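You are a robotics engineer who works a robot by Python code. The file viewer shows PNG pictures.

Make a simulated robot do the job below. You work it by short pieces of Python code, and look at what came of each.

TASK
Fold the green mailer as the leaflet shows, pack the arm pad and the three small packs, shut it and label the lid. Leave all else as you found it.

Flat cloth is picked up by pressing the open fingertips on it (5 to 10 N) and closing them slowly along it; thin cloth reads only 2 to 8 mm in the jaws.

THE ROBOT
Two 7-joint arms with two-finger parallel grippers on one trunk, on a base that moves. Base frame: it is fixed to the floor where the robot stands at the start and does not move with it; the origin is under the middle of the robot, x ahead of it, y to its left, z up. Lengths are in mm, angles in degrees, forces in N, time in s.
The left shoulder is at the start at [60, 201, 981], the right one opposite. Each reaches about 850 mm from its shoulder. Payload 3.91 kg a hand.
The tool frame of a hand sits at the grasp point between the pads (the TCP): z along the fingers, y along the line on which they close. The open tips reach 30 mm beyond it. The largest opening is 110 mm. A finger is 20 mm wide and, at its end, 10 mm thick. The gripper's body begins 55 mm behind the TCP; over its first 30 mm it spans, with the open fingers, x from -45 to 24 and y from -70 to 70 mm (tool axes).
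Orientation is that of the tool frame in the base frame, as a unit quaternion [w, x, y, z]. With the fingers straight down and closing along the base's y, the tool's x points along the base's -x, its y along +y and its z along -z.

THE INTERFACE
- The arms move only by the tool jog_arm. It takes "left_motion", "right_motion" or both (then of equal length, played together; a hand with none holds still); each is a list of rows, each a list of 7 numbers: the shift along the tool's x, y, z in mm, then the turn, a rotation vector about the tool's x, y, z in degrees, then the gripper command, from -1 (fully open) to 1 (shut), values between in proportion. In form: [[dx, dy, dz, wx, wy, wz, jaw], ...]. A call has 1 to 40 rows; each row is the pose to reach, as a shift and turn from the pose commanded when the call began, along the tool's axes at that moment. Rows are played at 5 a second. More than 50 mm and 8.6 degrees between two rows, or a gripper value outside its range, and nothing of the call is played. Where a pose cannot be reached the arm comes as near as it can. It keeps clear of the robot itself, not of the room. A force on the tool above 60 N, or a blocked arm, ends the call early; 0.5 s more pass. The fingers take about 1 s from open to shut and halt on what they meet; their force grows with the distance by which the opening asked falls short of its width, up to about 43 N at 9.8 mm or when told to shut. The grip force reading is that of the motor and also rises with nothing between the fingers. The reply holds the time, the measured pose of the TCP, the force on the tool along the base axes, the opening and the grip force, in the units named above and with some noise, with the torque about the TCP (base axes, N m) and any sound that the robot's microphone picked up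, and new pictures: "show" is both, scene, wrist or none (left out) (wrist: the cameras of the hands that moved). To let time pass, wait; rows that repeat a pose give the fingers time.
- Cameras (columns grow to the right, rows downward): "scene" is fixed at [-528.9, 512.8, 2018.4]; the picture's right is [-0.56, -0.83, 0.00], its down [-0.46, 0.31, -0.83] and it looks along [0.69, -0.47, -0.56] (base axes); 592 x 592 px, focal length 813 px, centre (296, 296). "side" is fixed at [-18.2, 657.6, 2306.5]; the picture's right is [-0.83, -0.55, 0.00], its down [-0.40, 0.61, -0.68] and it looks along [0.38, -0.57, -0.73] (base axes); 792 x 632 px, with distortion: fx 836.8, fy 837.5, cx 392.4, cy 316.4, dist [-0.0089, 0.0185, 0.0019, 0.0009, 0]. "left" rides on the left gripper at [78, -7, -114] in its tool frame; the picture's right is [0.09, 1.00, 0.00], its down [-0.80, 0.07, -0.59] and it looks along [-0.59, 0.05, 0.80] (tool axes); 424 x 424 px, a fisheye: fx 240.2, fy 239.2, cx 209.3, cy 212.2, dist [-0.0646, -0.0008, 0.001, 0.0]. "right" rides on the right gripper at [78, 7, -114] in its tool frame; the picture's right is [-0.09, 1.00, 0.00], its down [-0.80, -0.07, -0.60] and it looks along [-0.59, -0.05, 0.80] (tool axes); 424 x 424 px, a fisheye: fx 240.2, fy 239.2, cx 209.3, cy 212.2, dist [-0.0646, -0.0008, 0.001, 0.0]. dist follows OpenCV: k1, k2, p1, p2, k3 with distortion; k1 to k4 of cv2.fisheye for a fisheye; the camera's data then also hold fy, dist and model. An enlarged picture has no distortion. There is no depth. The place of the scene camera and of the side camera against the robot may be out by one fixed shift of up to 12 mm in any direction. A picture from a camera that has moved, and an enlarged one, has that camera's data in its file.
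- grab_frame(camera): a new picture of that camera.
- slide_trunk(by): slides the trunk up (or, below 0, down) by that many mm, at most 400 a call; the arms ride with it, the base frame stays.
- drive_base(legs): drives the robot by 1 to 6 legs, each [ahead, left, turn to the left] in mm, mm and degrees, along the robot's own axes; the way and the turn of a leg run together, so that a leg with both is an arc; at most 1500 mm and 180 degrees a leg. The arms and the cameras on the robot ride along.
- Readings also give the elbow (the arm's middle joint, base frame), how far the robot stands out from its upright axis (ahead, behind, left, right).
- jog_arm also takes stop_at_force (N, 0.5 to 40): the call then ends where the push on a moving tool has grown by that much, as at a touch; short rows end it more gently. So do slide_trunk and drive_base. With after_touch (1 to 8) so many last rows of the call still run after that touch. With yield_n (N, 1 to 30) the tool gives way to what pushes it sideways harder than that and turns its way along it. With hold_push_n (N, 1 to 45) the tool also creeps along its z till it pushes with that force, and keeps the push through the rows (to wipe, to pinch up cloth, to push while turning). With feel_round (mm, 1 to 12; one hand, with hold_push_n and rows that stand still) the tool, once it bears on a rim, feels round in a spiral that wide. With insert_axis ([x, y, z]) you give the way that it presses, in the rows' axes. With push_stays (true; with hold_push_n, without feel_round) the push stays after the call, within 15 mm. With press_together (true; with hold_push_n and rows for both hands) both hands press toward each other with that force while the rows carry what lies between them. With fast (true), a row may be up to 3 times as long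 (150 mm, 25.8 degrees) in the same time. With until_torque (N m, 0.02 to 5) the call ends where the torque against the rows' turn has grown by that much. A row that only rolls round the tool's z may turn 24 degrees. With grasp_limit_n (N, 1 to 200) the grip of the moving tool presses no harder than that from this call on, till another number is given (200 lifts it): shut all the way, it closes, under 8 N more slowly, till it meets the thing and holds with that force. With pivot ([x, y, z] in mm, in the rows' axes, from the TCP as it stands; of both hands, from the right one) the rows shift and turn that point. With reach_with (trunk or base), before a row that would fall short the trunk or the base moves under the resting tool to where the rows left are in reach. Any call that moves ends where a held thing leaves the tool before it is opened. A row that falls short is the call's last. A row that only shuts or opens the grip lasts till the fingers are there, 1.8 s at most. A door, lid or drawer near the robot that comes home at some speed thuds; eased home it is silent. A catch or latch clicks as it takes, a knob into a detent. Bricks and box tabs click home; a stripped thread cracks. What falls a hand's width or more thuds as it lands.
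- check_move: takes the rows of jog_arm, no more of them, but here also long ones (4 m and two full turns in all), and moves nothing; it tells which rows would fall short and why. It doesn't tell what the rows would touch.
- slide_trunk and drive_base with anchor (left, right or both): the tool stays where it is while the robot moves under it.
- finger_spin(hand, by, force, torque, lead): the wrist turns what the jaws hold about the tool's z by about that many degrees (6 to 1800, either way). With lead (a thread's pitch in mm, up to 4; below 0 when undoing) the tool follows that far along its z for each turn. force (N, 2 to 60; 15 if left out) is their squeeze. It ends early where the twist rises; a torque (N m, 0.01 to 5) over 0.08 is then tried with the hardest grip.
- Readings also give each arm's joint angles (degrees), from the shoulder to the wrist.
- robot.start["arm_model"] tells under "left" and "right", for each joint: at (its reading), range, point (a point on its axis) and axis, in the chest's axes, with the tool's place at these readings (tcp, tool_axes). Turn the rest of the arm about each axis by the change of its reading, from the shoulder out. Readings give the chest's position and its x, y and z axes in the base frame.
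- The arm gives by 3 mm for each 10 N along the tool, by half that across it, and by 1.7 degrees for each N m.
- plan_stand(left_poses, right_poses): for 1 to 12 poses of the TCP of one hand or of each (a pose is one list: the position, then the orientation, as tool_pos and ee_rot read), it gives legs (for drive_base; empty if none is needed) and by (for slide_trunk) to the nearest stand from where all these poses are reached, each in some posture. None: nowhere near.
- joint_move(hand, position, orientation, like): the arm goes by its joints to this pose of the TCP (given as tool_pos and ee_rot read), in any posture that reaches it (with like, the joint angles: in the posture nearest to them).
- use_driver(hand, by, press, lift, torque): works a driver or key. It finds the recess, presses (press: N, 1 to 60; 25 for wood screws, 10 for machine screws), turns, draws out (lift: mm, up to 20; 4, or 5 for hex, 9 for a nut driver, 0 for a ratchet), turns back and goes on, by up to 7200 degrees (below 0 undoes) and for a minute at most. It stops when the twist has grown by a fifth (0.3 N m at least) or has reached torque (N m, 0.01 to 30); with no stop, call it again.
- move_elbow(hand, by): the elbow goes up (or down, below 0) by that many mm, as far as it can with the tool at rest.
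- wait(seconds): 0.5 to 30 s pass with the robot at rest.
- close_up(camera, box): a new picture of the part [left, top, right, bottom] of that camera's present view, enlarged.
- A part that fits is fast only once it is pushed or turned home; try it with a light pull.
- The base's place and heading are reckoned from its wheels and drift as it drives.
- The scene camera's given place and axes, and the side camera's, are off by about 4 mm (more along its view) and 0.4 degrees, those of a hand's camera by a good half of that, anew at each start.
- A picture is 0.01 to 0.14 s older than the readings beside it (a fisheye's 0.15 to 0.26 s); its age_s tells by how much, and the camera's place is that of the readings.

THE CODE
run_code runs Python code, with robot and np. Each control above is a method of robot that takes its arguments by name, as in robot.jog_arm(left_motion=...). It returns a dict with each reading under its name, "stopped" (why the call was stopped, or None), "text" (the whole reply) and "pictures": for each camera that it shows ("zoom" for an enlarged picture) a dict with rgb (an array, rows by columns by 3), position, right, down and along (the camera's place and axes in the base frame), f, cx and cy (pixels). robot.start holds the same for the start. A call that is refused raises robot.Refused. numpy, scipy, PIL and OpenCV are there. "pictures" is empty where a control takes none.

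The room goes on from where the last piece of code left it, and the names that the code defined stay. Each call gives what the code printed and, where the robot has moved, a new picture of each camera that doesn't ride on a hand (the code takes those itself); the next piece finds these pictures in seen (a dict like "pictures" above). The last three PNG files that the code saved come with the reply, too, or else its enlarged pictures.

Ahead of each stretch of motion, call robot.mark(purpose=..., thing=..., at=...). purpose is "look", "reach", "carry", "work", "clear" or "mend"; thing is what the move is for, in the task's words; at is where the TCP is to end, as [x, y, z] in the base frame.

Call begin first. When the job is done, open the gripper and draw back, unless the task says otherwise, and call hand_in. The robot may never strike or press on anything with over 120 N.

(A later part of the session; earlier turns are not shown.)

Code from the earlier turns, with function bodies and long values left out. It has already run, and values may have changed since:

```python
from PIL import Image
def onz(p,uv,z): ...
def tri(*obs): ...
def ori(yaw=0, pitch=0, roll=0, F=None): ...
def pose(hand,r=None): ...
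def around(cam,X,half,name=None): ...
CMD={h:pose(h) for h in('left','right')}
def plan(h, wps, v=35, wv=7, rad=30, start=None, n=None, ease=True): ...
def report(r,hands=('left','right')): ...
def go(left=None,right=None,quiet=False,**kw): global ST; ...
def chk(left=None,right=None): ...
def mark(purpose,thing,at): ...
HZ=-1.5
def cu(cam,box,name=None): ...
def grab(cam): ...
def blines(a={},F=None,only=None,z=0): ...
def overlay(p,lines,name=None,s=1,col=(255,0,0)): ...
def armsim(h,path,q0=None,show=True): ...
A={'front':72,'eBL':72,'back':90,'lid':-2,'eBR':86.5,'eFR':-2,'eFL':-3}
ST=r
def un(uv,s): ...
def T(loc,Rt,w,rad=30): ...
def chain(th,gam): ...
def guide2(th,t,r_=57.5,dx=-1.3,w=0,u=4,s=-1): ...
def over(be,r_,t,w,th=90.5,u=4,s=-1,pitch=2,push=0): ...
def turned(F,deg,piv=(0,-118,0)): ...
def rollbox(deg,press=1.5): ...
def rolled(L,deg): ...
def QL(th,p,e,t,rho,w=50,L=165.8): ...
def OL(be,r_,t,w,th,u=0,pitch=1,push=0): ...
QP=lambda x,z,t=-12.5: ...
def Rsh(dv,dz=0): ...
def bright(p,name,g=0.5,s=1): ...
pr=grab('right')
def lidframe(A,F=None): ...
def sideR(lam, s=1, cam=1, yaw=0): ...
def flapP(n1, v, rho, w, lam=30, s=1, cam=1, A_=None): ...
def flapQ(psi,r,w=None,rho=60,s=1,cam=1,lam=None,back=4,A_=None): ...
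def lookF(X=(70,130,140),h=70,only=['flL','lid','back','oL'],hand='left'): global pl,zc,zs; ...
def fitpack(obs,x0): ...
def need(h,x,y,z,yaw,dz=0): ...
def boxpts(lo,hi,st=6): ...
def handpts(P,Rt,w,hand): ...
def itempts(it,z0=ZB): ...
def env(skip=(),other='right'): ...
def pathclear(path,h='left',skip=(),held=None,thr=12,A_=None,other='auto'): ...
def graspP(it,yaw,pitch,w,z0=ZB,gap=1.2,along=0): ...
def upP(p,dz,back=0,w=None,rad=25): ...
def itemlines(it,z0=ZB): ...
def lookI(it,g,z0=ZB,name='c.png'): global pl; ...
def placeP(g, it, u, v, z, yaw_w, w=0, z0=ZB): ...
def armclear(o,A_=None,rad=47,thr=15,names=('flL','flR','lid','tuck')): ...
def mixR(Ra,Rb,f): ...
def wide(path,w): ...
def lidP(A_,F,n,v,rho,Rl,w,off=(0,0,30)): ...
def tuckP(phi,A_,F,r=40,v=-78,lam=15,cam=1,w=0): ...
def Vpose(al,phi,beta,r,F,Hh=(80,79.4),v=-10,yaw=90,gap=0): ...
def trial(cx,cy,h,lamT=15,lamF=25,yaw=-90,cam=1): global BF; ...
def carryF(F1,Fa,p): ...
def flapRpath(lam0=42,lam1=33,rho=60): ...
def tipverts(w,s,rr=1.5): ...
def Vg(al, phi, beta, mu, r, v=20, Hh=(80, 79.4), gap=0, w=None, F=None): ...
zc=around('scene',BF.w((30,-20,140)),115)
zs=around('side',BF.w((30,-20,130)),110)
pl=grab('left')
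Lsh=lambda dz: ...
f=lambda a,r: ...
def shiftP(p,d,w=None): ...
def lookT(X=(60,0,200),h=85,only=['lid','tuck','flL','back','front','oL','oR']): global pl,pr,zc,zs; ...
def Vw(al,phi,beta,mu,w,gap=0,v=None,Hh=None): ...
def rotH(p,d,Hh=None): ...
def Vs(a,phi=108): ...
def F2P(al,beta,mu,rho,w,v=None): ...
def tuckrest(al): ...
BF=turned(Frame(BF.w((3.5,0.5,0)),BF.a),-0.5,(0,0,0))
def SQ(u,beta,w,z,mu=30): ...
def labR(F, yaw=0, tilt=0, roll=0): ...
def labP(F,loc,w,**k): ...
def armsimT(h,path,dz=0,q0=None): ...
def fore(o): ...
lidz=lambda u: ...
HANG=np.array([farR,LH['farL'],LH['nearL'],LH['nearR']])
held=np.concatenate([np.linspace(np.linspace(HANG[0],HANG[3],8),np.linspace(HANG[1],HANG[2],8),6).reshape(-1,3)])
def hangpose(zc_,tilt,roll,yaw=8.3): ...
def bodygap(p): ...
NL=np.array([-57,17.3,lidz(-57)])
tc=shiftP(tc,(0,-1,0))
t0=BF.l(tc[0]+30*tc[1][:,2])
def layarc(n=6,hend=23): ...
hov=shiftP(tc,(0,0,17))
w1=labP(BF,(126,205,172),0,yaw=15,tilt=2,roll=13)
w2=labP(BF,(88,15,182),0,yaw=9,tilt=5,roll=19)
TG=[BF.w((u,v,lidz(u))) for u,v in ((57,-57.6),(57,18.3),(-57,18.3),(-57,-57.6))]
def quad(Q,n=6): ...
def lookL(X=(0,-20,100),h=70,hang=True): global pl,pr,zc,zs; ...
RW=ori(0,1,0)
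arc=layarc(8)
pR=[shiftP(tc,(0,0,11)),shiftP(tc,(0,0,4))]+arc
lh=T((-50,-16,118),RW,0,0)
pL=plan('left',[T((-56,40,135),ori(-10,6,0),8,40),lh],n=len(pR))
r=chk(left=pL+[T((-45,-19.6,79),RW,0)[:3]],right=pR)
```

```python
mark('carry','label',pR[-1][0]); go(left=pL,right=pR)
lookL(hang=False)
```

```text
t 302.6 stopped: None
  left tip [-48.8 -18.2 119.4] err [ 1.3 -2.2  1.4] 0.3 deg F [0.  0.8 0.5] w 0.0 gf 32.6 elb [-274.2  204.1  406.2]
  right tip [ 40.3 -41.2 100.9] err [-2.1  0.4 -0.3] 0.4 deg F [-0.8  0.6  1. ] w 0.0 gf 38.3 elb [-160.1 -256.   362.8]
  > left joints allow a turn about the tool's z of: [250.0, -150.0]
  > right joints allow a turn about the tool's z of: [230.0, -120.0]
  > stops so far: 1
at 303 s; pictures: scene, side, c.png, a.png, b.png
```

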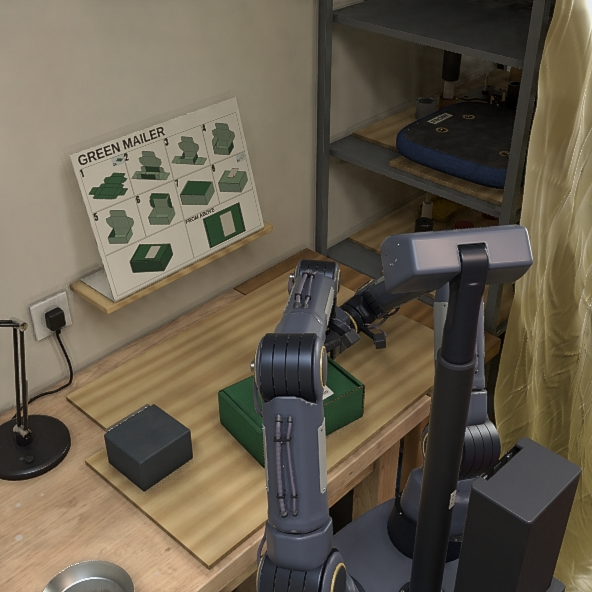

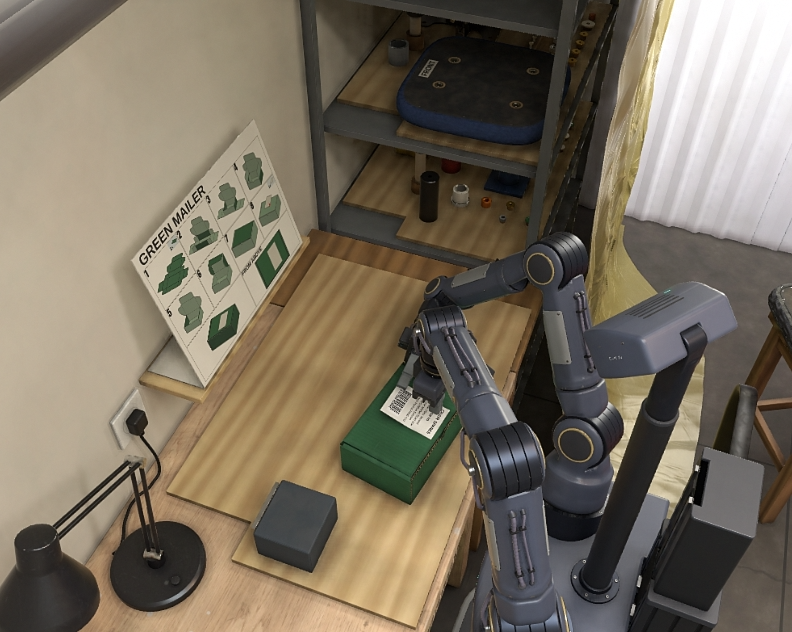

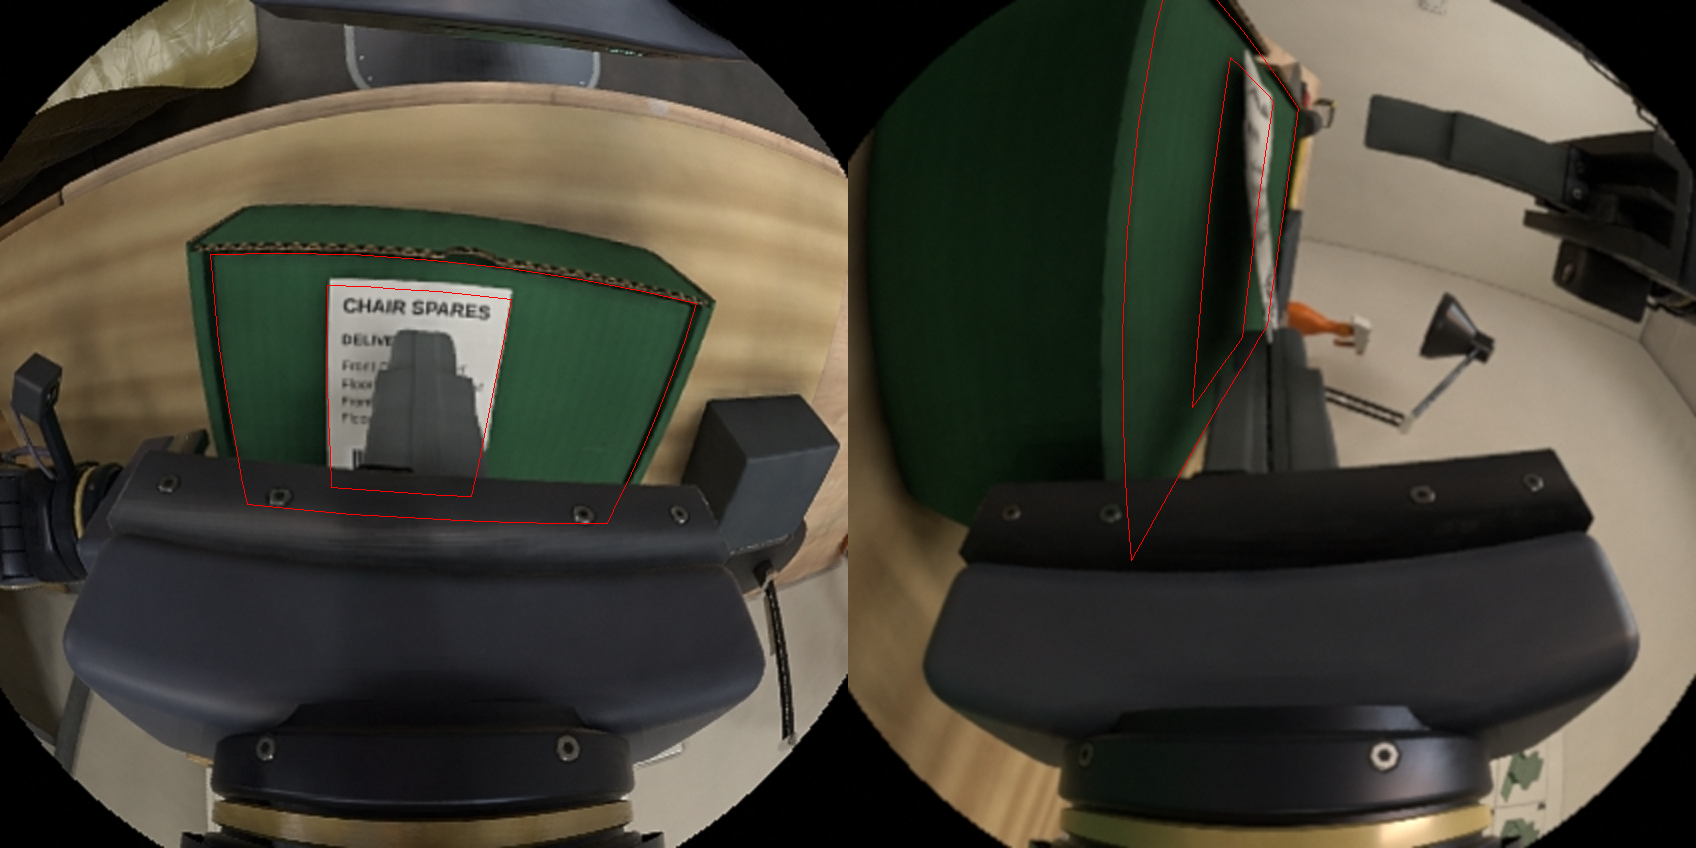

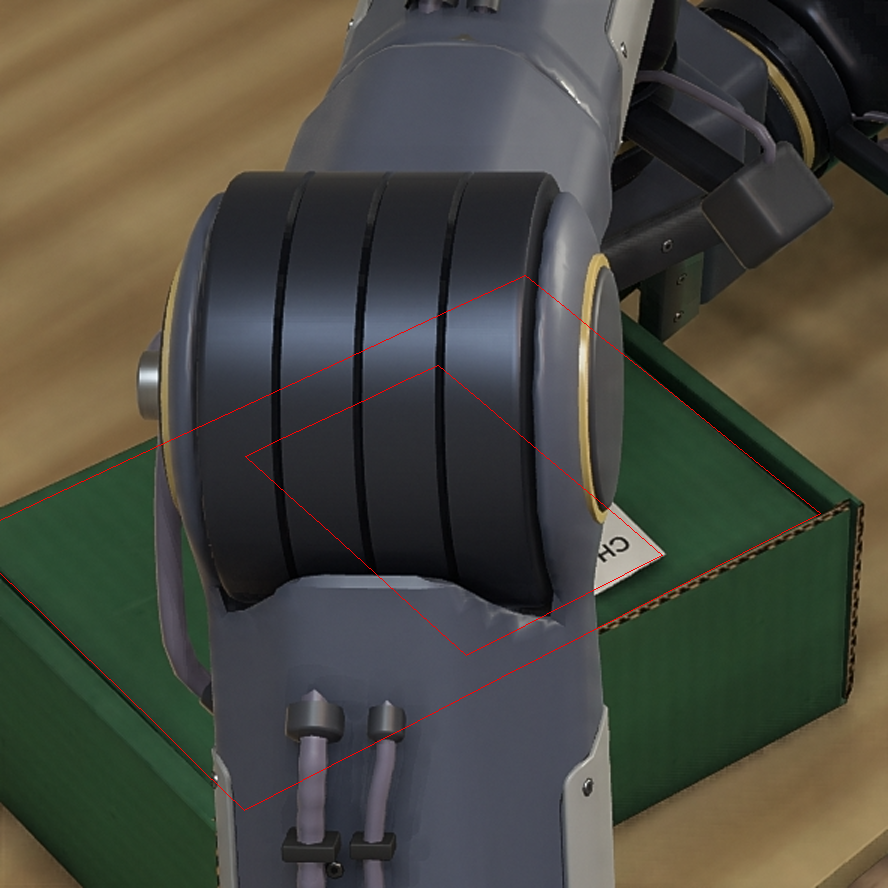

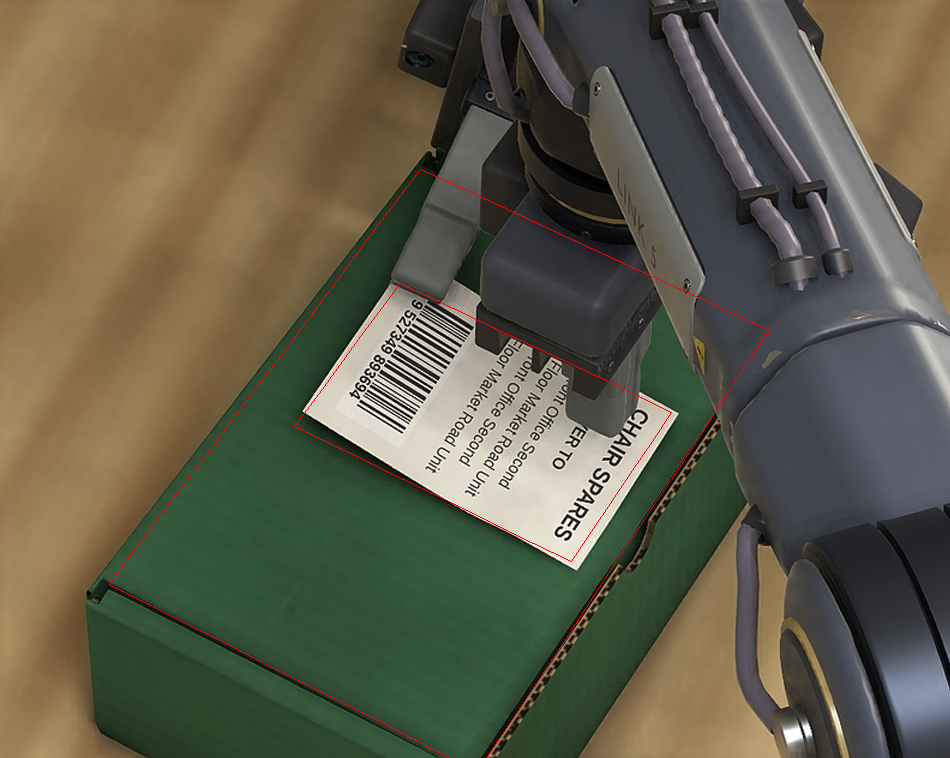

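```python
zl=cu('left',[85,85,285,285]); Ls=[quad(TG)]+blines(A,z=HZ,only=['lid','front'])
overlay(zl,Ls,'a.png',2.2)
zr=cu('right',[150,10,250,190]); overlay(zr,Ls,'b.png',2.2)
print(zl['rgb'].shape,zr['rgb'].shape)
for k,uv in (('nearL',(578,569)),('nearR',(678,412)),('farL',(303,412))):
    print(k,[BF.l(onz(zs,un(uv,1.2),BF.o[2]+z_)) for z_ in (78.5,84,90)])
print('nearR',BF.l(tri((zs,un((678,412),1.2)),(zc,un((666,554),1.5)))[0]))
print('nearR',BF.l(tri((pl,un((329,279),2)),(zc,un((666,554),1.5)),(pr,un((1245-848,50),2)))[0]))
print('nearL',BF.l(tri((pl,un((512,289),2)),(zs,un((578,569),1.2)))[0]))
```

```text
(424, 424, 3) (424, 424, 3)
nearL [array([-60.5,  19.9,  78.5]), array([-62.2,  23.3,  84. ]), array([-64. ,  27.1,  90. ])]
nearR [array([-59. , -58.7,  78.5]), array([-60.7, -54.9,  84. ]), array([-62.5, -50.8,  90. ])]
farL [array([58.4, 10.2, 78.5]), array([56.2, 13.7, 84. ]), array([53.9, 17.5, 90. ])]
nearR [-60.  -56.4  81.6]
nearR [-60.5 -56.2  81.7]
nearL [-60.3  18.4  75.9]
at 303 s; pictures: a.png, b.png
```

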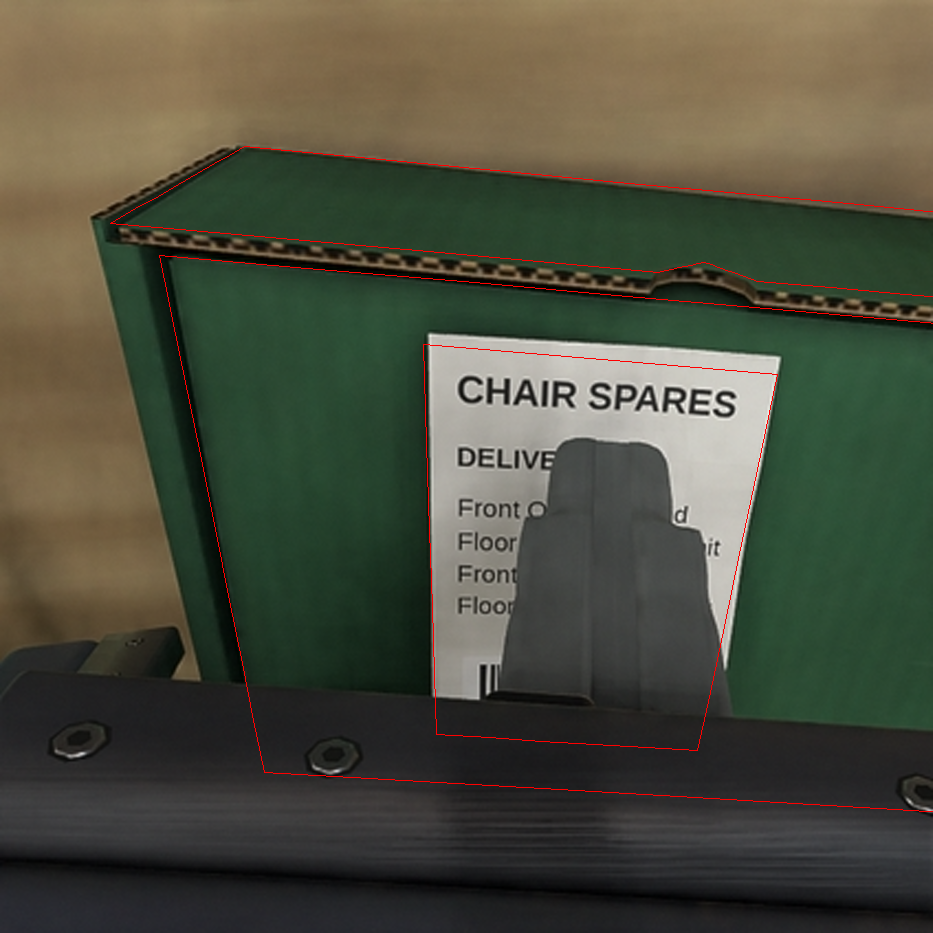

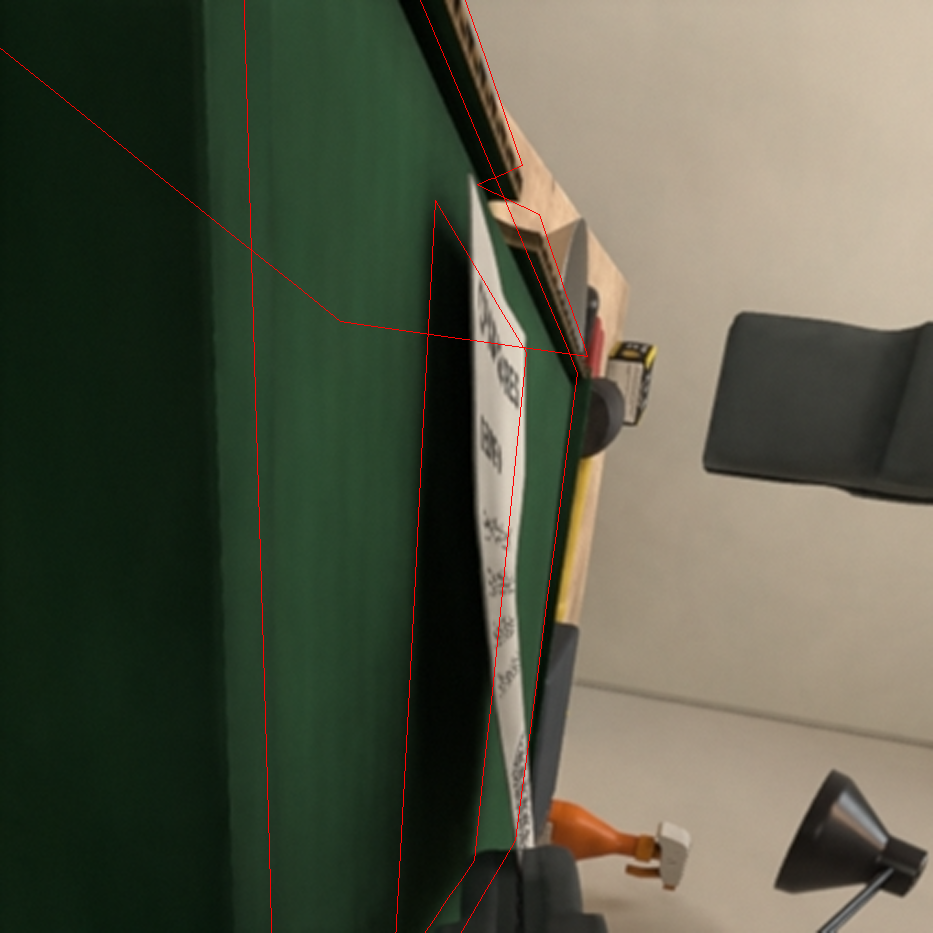

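```python
pin=T((-49.5,-18,75.5),RW,0,0)
pL=plan('left',[T((-49.5,-18,84),RW,0,0)],v=14)+[T((-49.5,-18,79.5),RW,0)[:3],T((-49.5,-18,77),RW,0)[:3],pin[:3],pin[:3]]
r0=(CMD['right'][0],CMD['right'][1],0)
pR=[shiftP(r0,(0,0,-2*min(1,(i+1)/5))) for i in range(len(pL))]
r=chk(left=pL,right=pR)
if 'every row' in r['text']:
    mark('work','label (press its end onto the lid)',pin[0]); go(left=pL,right=pR)
def lookP(h=60,box=[150,10,250,190]):
    global pl,pr,zs,zr,zl
    Ls=[quad(TG)]+blines(A,z=HZ,only=['lid'])
    zl=cu('left',[85,60,305,280]); overlay(zl,Ls,'a.png',2.2)
    zr=cu('right',box); bright(zr,'c.png',0.9,2.2)
    zs=around('side',BF.w((0,-30,80)),h); overlay(zs,Ls,'b.png',1.3)
lookP()
```

```text
8 rows: every row is in reach
t 304.3 stopped: None
  left tip [-48.5 -19.6  76.7] err [ 1.1 -1.5  1.2] 0.3 deg F [ 0.6 -0.5  2.1] w 0.0 gf 34.0 elb [-264.5  197.8  401.2]
  right tip [ 42.2 -41.3  99.3] err [-0.3  0.3  0.1] 0.4 deg F [ 0.6 -0.6  0.9] w 0.0 gf 37.9 elb [-154.2 -260.1  360. ]
  > left joints allow a turn about the tool's z of: [250.0, -150.0]
  > right joints allow a turn about the tool's z of: [240.0, -120.0]
  > stops so far: 1
at 304 s; pictures: scene, side, a.png, c.png, b.png
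```

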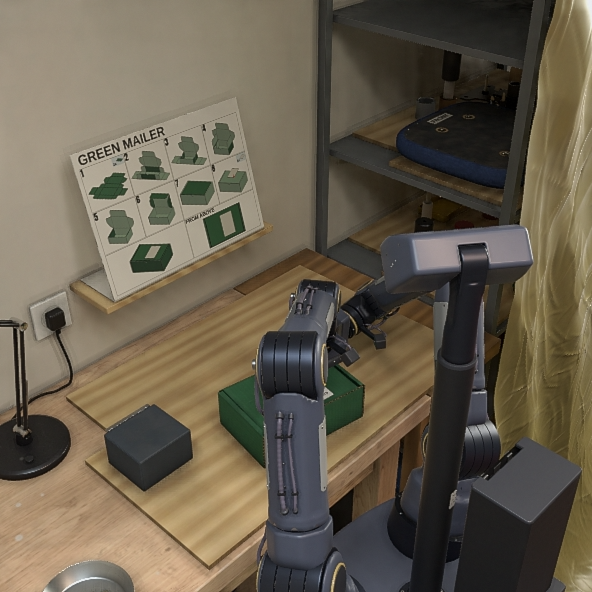

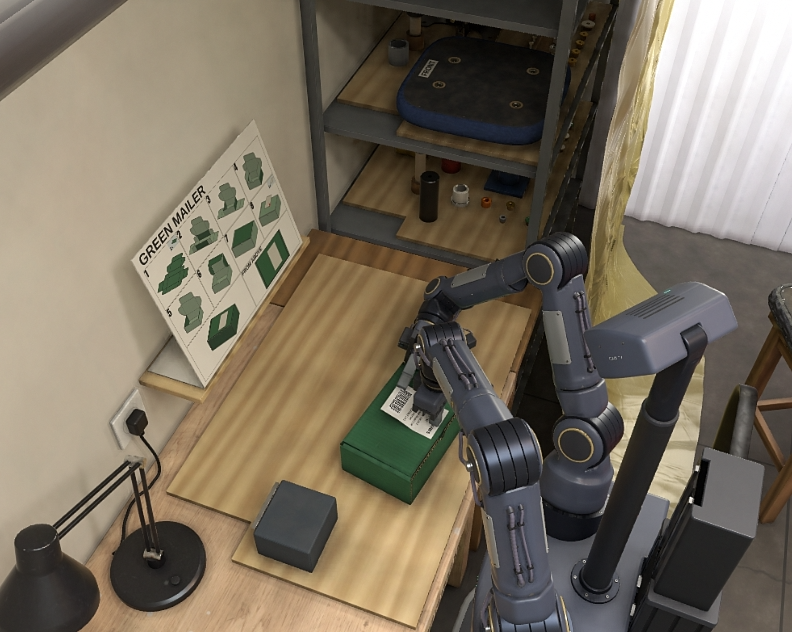

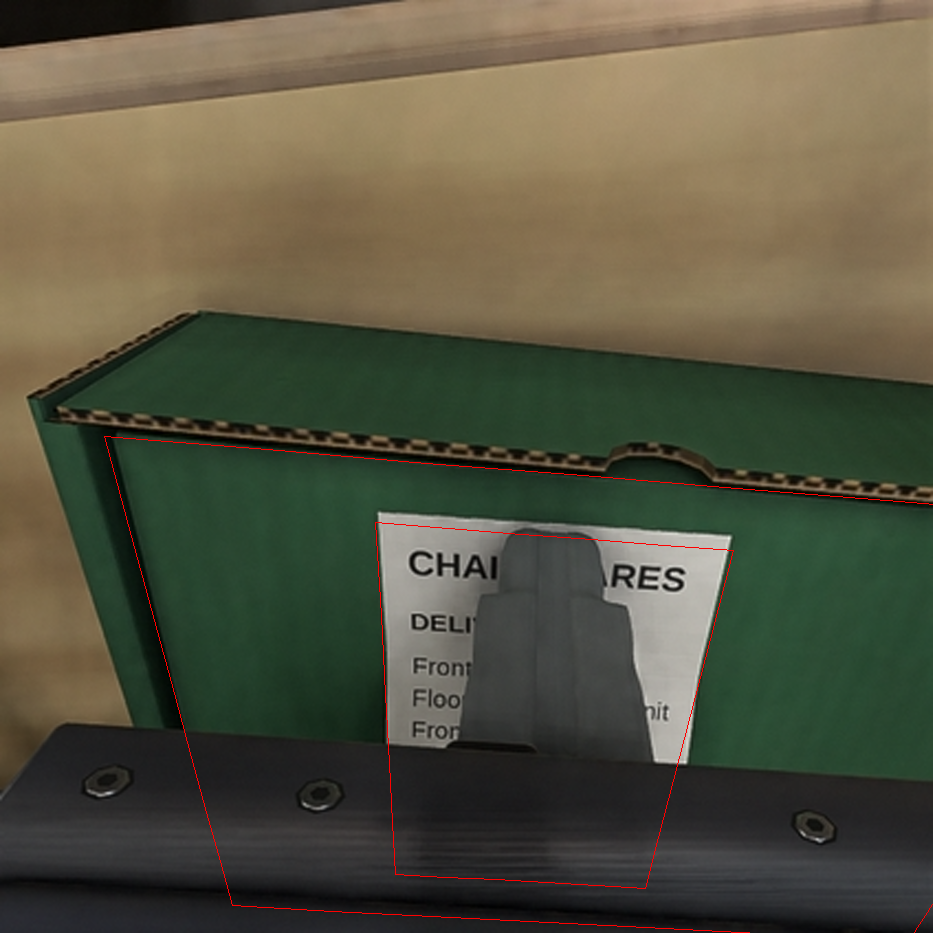

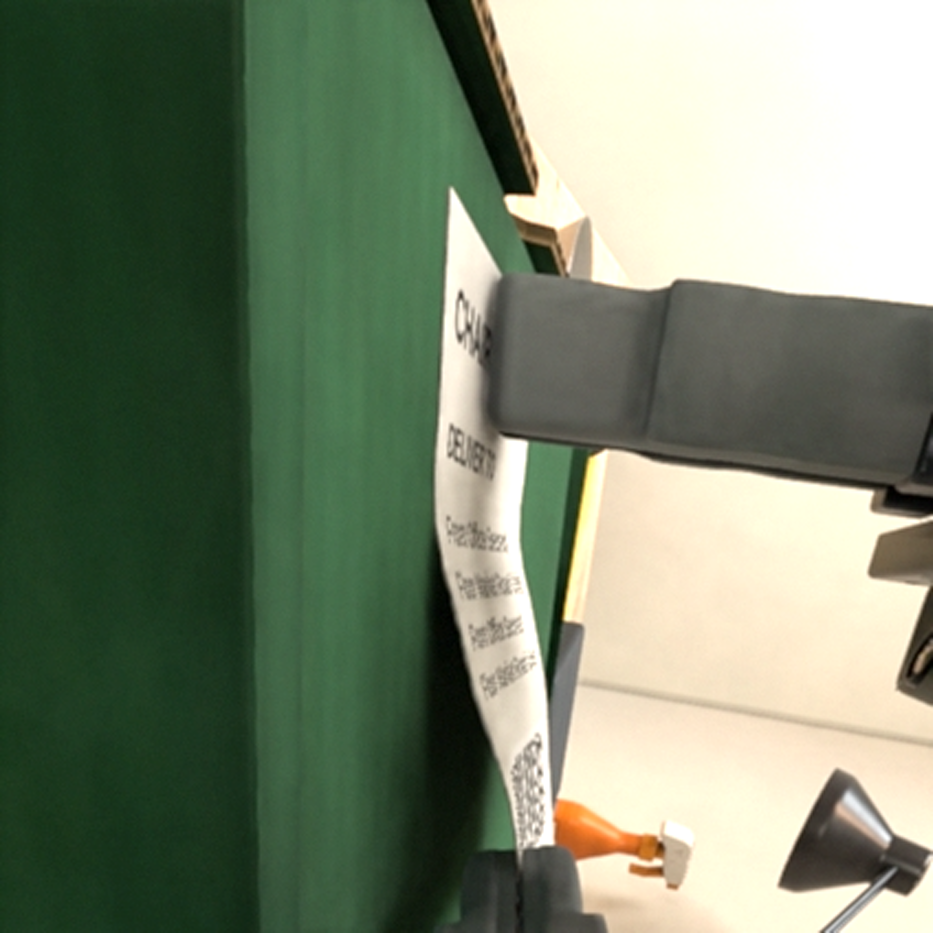

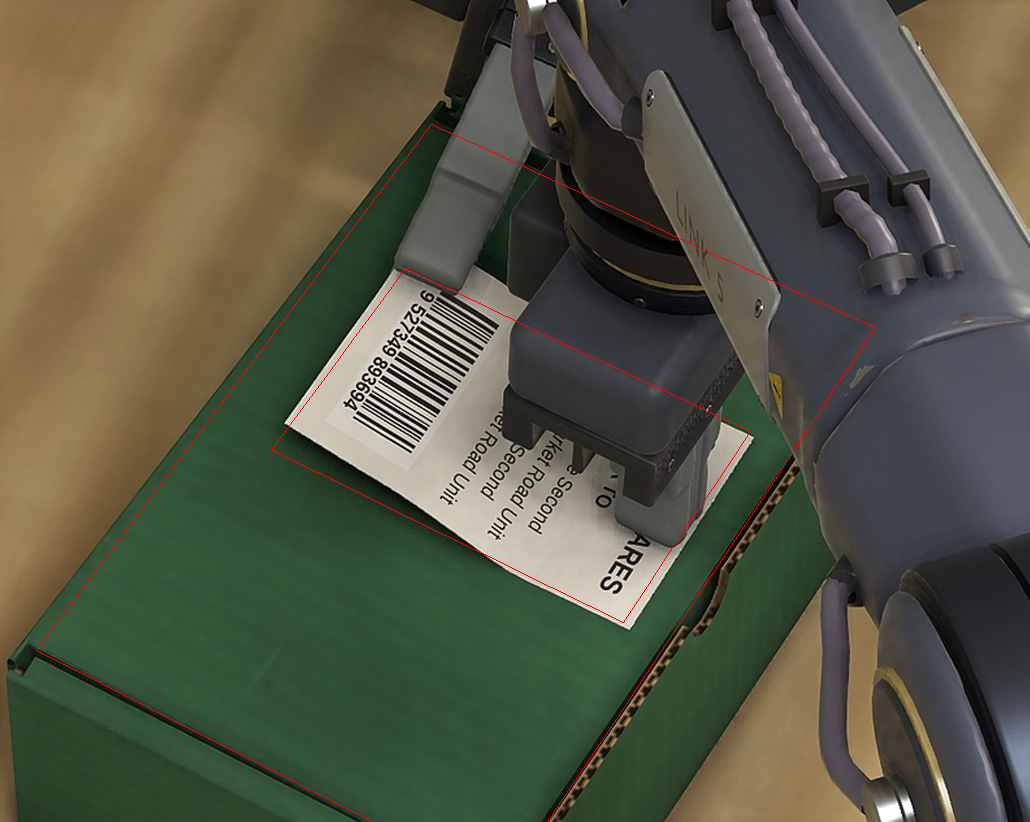

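```python
r0=CMD['right']; zt=r0[1][:,2]
pR=[(r0[0],r0[1],8)]*2+[(r0[0]-zt*d,r0[1],8) for d in (4,12,21,26)]
pL=[shiftP(pin[:3],(0,0,-2.2))]*len(pR)
r=chk(left=pL,right=pR)
if 'every row' in r['text']:
    mark('clear','label',pR[-1][0]); go(left=pL,right=pR)
lookP(box=[140,30,260,210])
```

```text
6 rows: every row is in reach
t 306.0 stopped: None
  left tip [-48.2 -19.7  76.6] err [ 1.3 -1.6  3.3] 0.3 deg F [1.3 0.5 7.1] w 0.0 gf 32.8 elb [-264.5  197.8  401.2]
  right tip [ 45.1 -67.5 104.1] err [-0.1 -0.5  0.1] 0.4 deg F [-0.1 -0.9 -1.1] w 8.0 gf 0.1 elb [-157.1 -263.8  363.7]
  > left joints allow a turn about the tool's z of: [250.0, -150.0]
  > right joints allow a turn about the tool's z of: [240.0, -120.0]
  > stops so far: 1
at 306 s; pictures: scene, side, a.png, c.png, b.png
```

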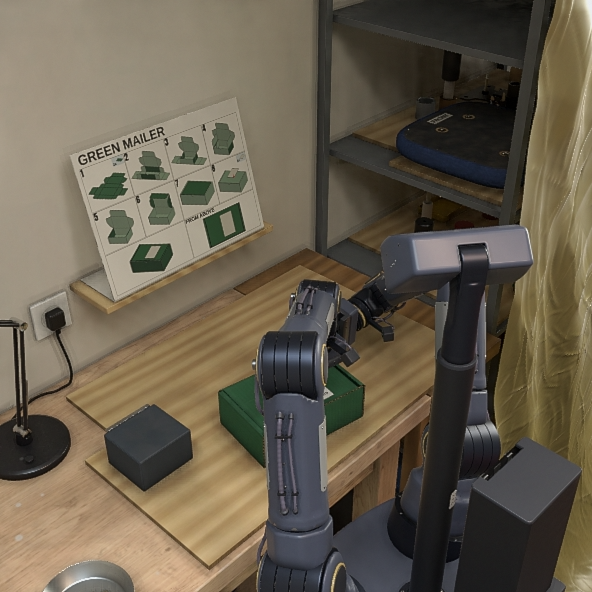

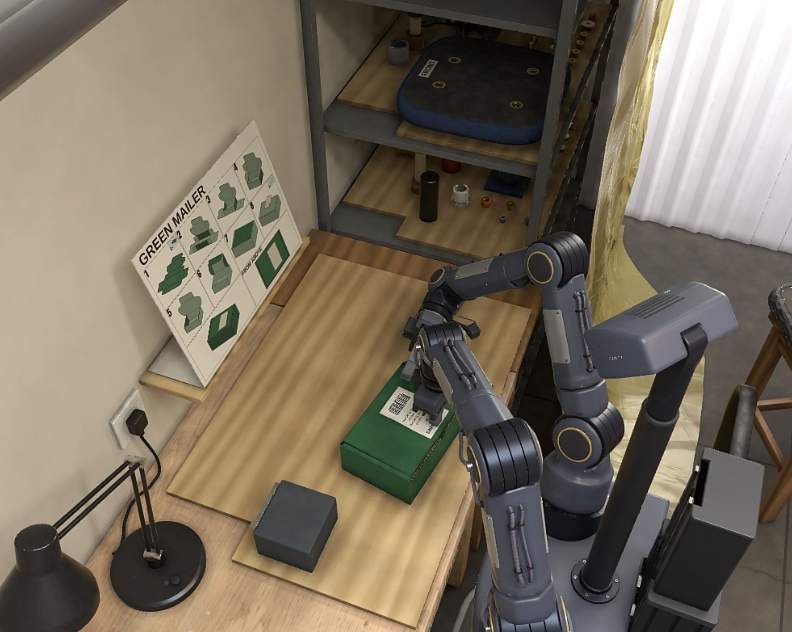

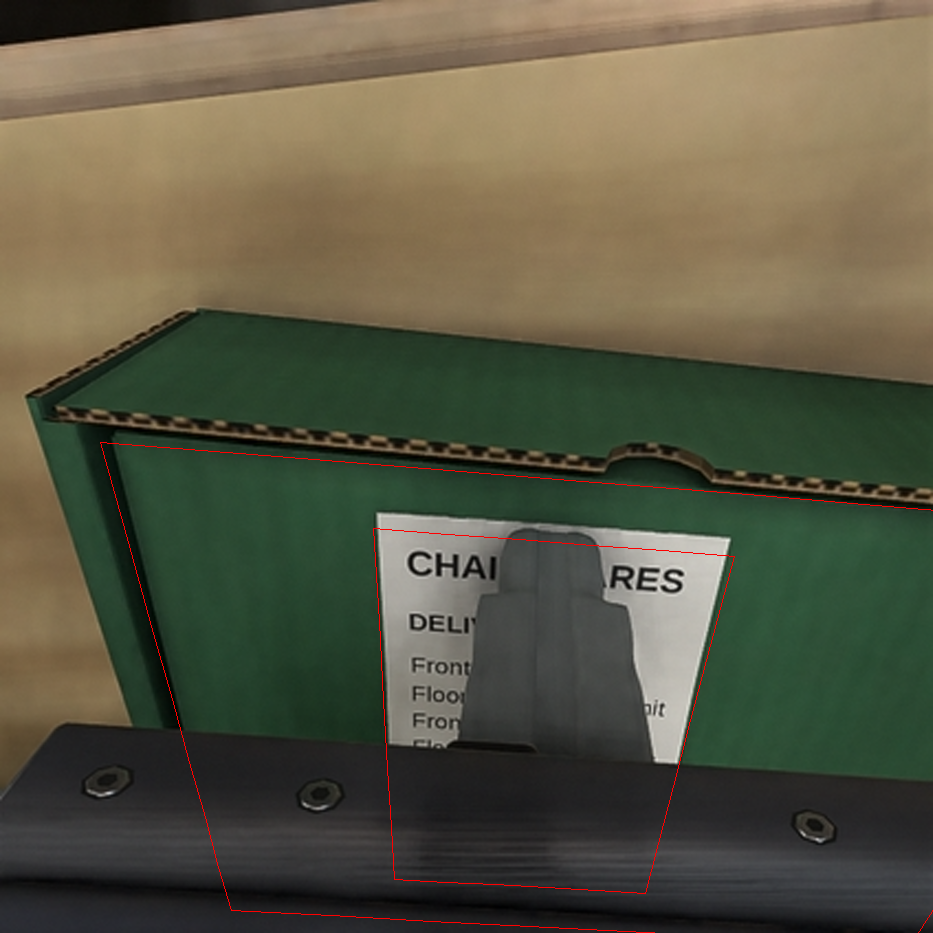

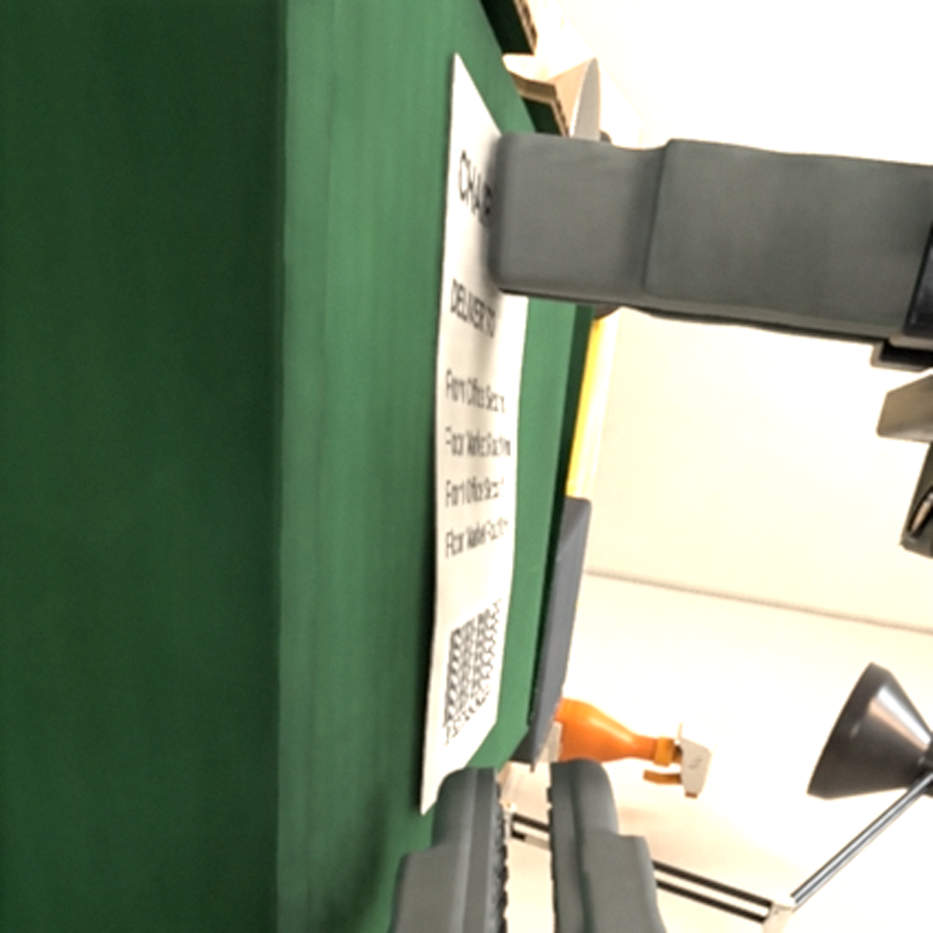

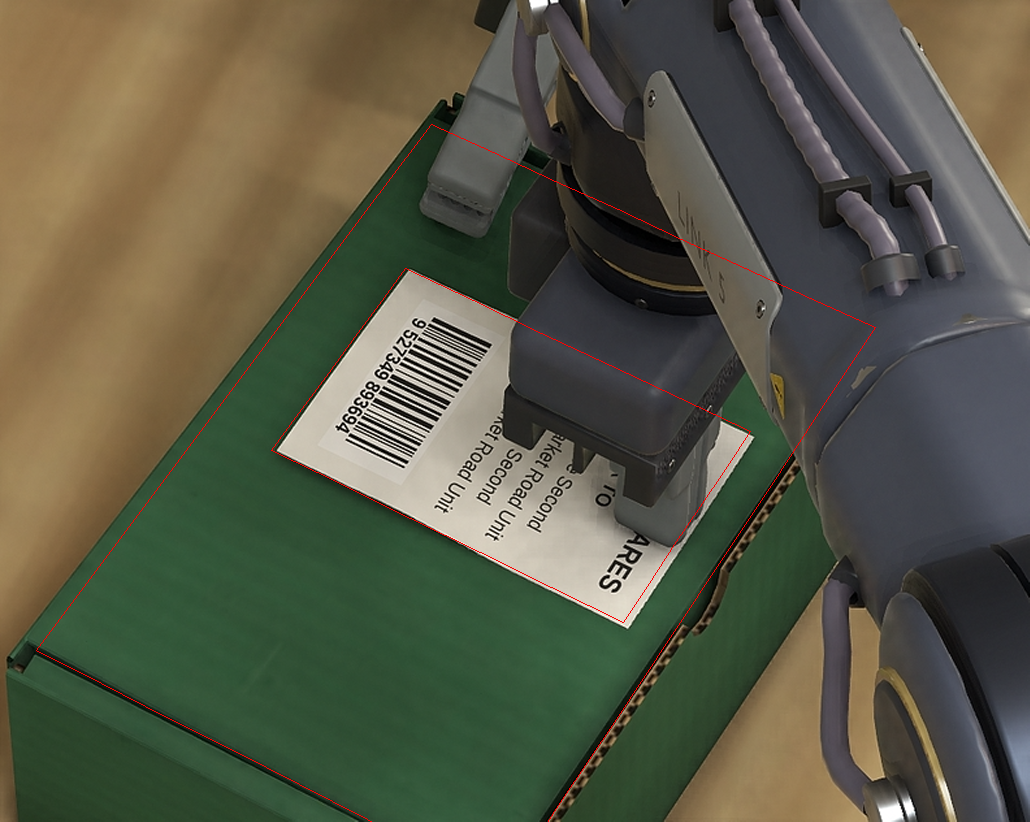

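```python
h1=labP(BF,(44,-101,96),0,yaw=8.3,tilt=9,roll=0)
pR=plan('right',[(h1[0],h1[1],0,0)],v=18,wv=6,ease=False)+[shiftP(h1,(0,0,-d)) for d in (4,7,9,10.5,10.5)]
pathclear(pR[:3],'right',thr=6)
r=chk(right=pR)
if 'every row' in r['text']:
    mark('work','green mailer (hold it still)',pR[-1][0]); go(right=pR); report(ST,('left',))
lookP(box=[140,30,260,210])
```

```text
1 [ 44.5 -89.7  98.7] ['iR:fin- 5']
  2 [  44. -101.   96.] ['lid:tip- 6', 'oR:fin- 5']
8 rows: every row is in reach
t 307.6 stopped: None
  right tip [  43.5 -102.2   88.3] err [-0.3 -1.2  2.5] 0.7 deg F [-0.8 -3.2 11.3] w 0.3 gf 32.8 elb [-137.4 -273.9  342.1]
  > right joints allow a turn about the tool's z of: [230.0, -130.0]
  > stops so far: 1
t 307.6 stopped: None
  left tip [-48.2 -19.7  76.6] err [ 1.2 -1.6  3.3] 0.4 deg F [1.2 0.  5.9] w 0.0 gf 33.4 elb [-263.7  196.4  401.1]
  > right joints allow a turn about the tool's z of: [230.0, -130.0]
  > stops so far: 1
at 308 s; pictures: scene, side, a.png, c.png, b.png
```

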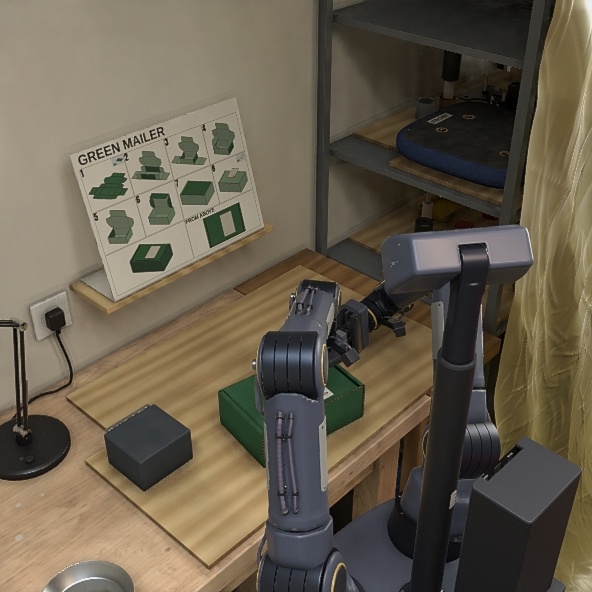

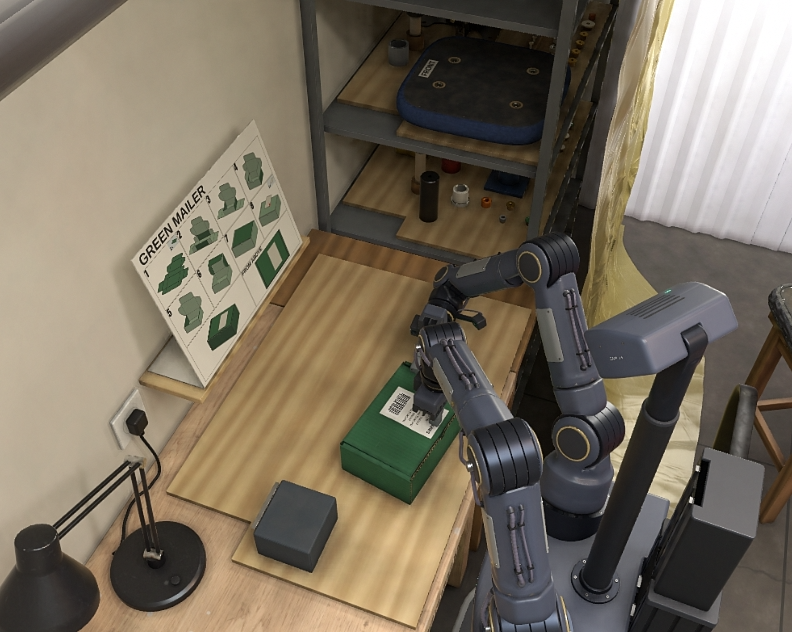

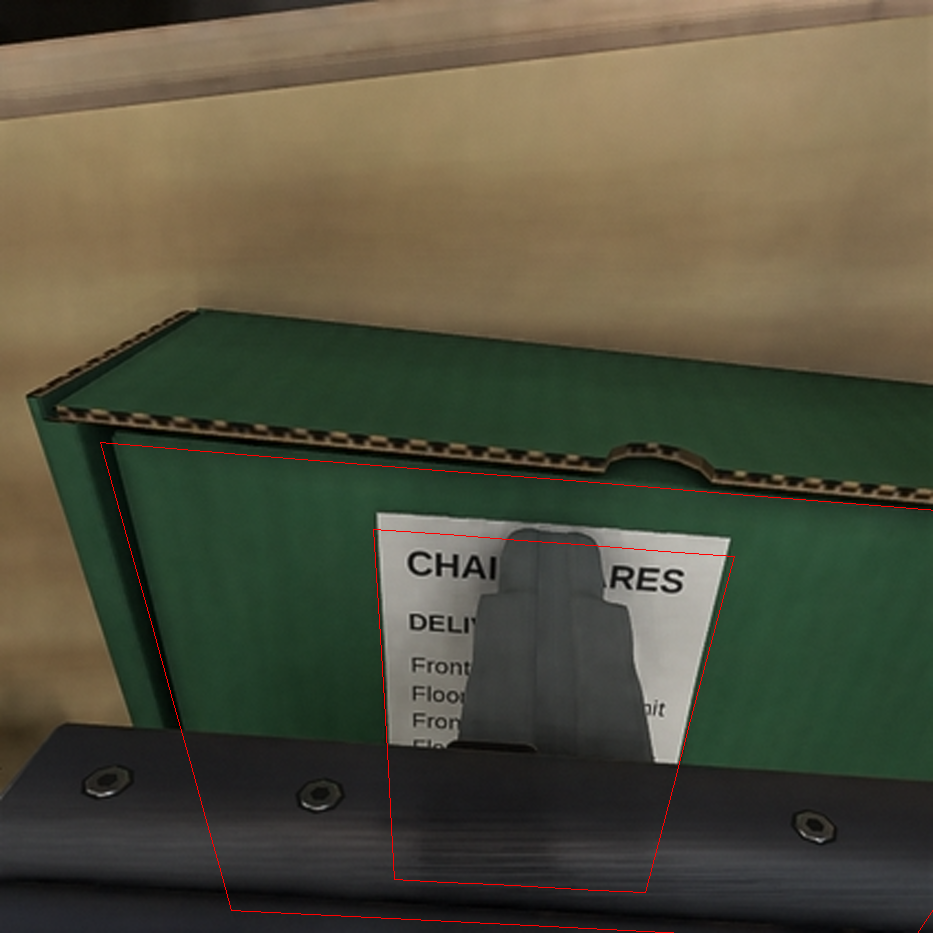

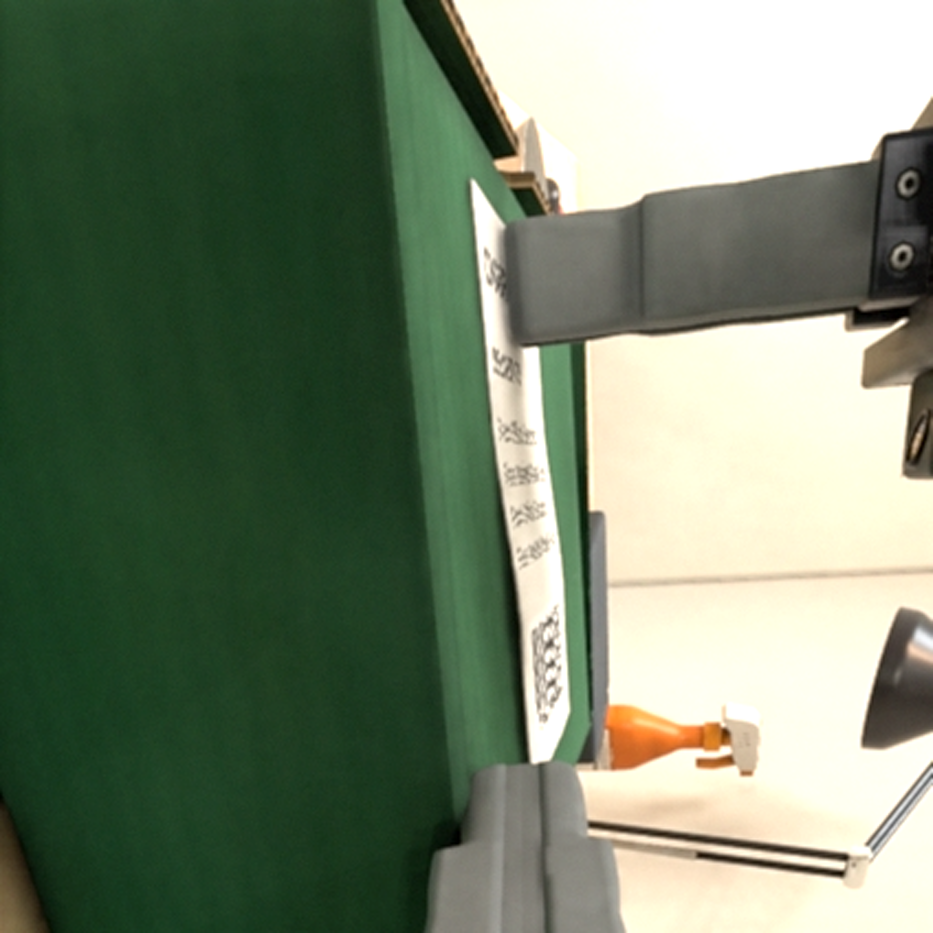

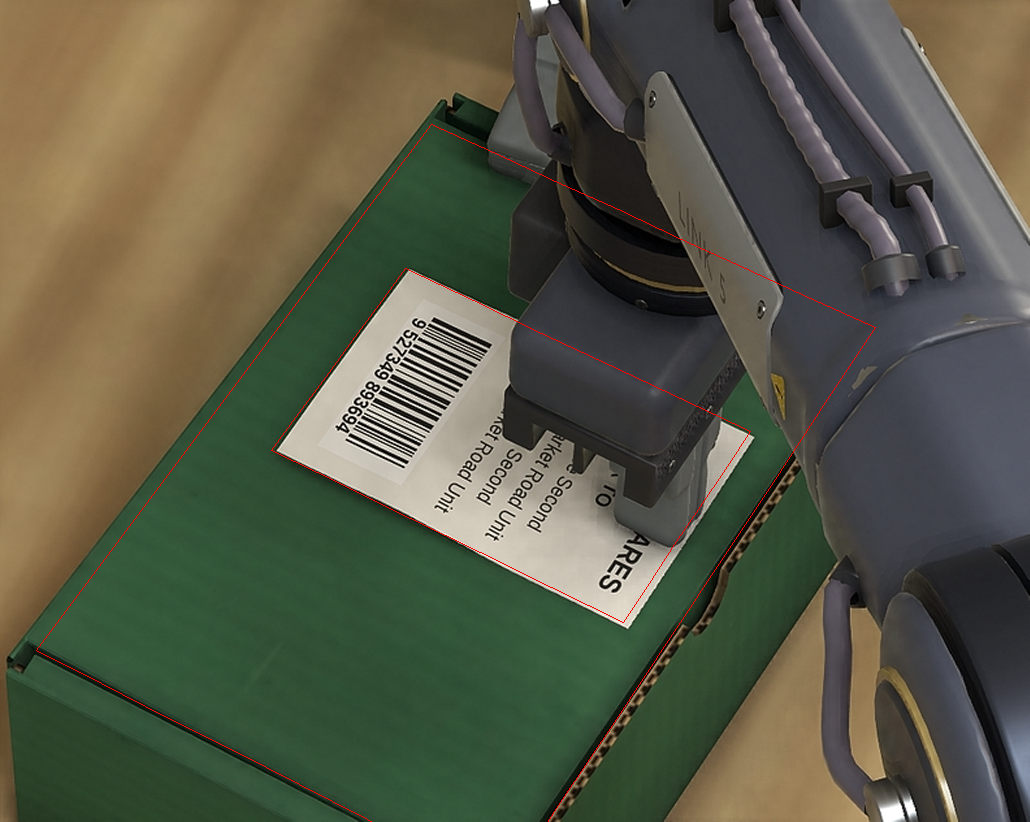

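```python
l0=(CMD['left'][0],CMD['left'][1],0)
e=shiftP(l0,(97,0,1.4))
pL=plan('left',[(e[0],e[1],0,0)],v=10)
r=chk(left=pL)
if 'every row' in r['text']:
    mark('work','label (rub it down)',e[0]); go(left=pL,hold_push_n=6); report(ST,('right',))
lookP(box=[140,30,260,210])
```

```text
11 rows: every row is in reach
t 310.2 stopped: None
  left tip [ 46.8 -20.   80. ] err [0. 0. 0.] 0.0 deg F [-3.1 -1.2  8. ] w 0.0 gf 33.1 elb [-203.8  167.3  367. ]
  > left joints allow a turn about the tool's z of: [230.0, -160.0]
  > stops so far: 1
t 310.2 stopped: None
  right tip [  43.6 -100.4   88.9] err [-0.3  0.5  3. ] 0.7 deg F [3.1 0.3 9.1] w 0.3 gf 33.1 elb [-137.4 -273.9  342.1]
  > left joints allow a turn about the tool's z of: [230.0, -160.0]
  > stops so far: 1
at 310 s; pictures: scene, side, a.png, c.png, b.png
```

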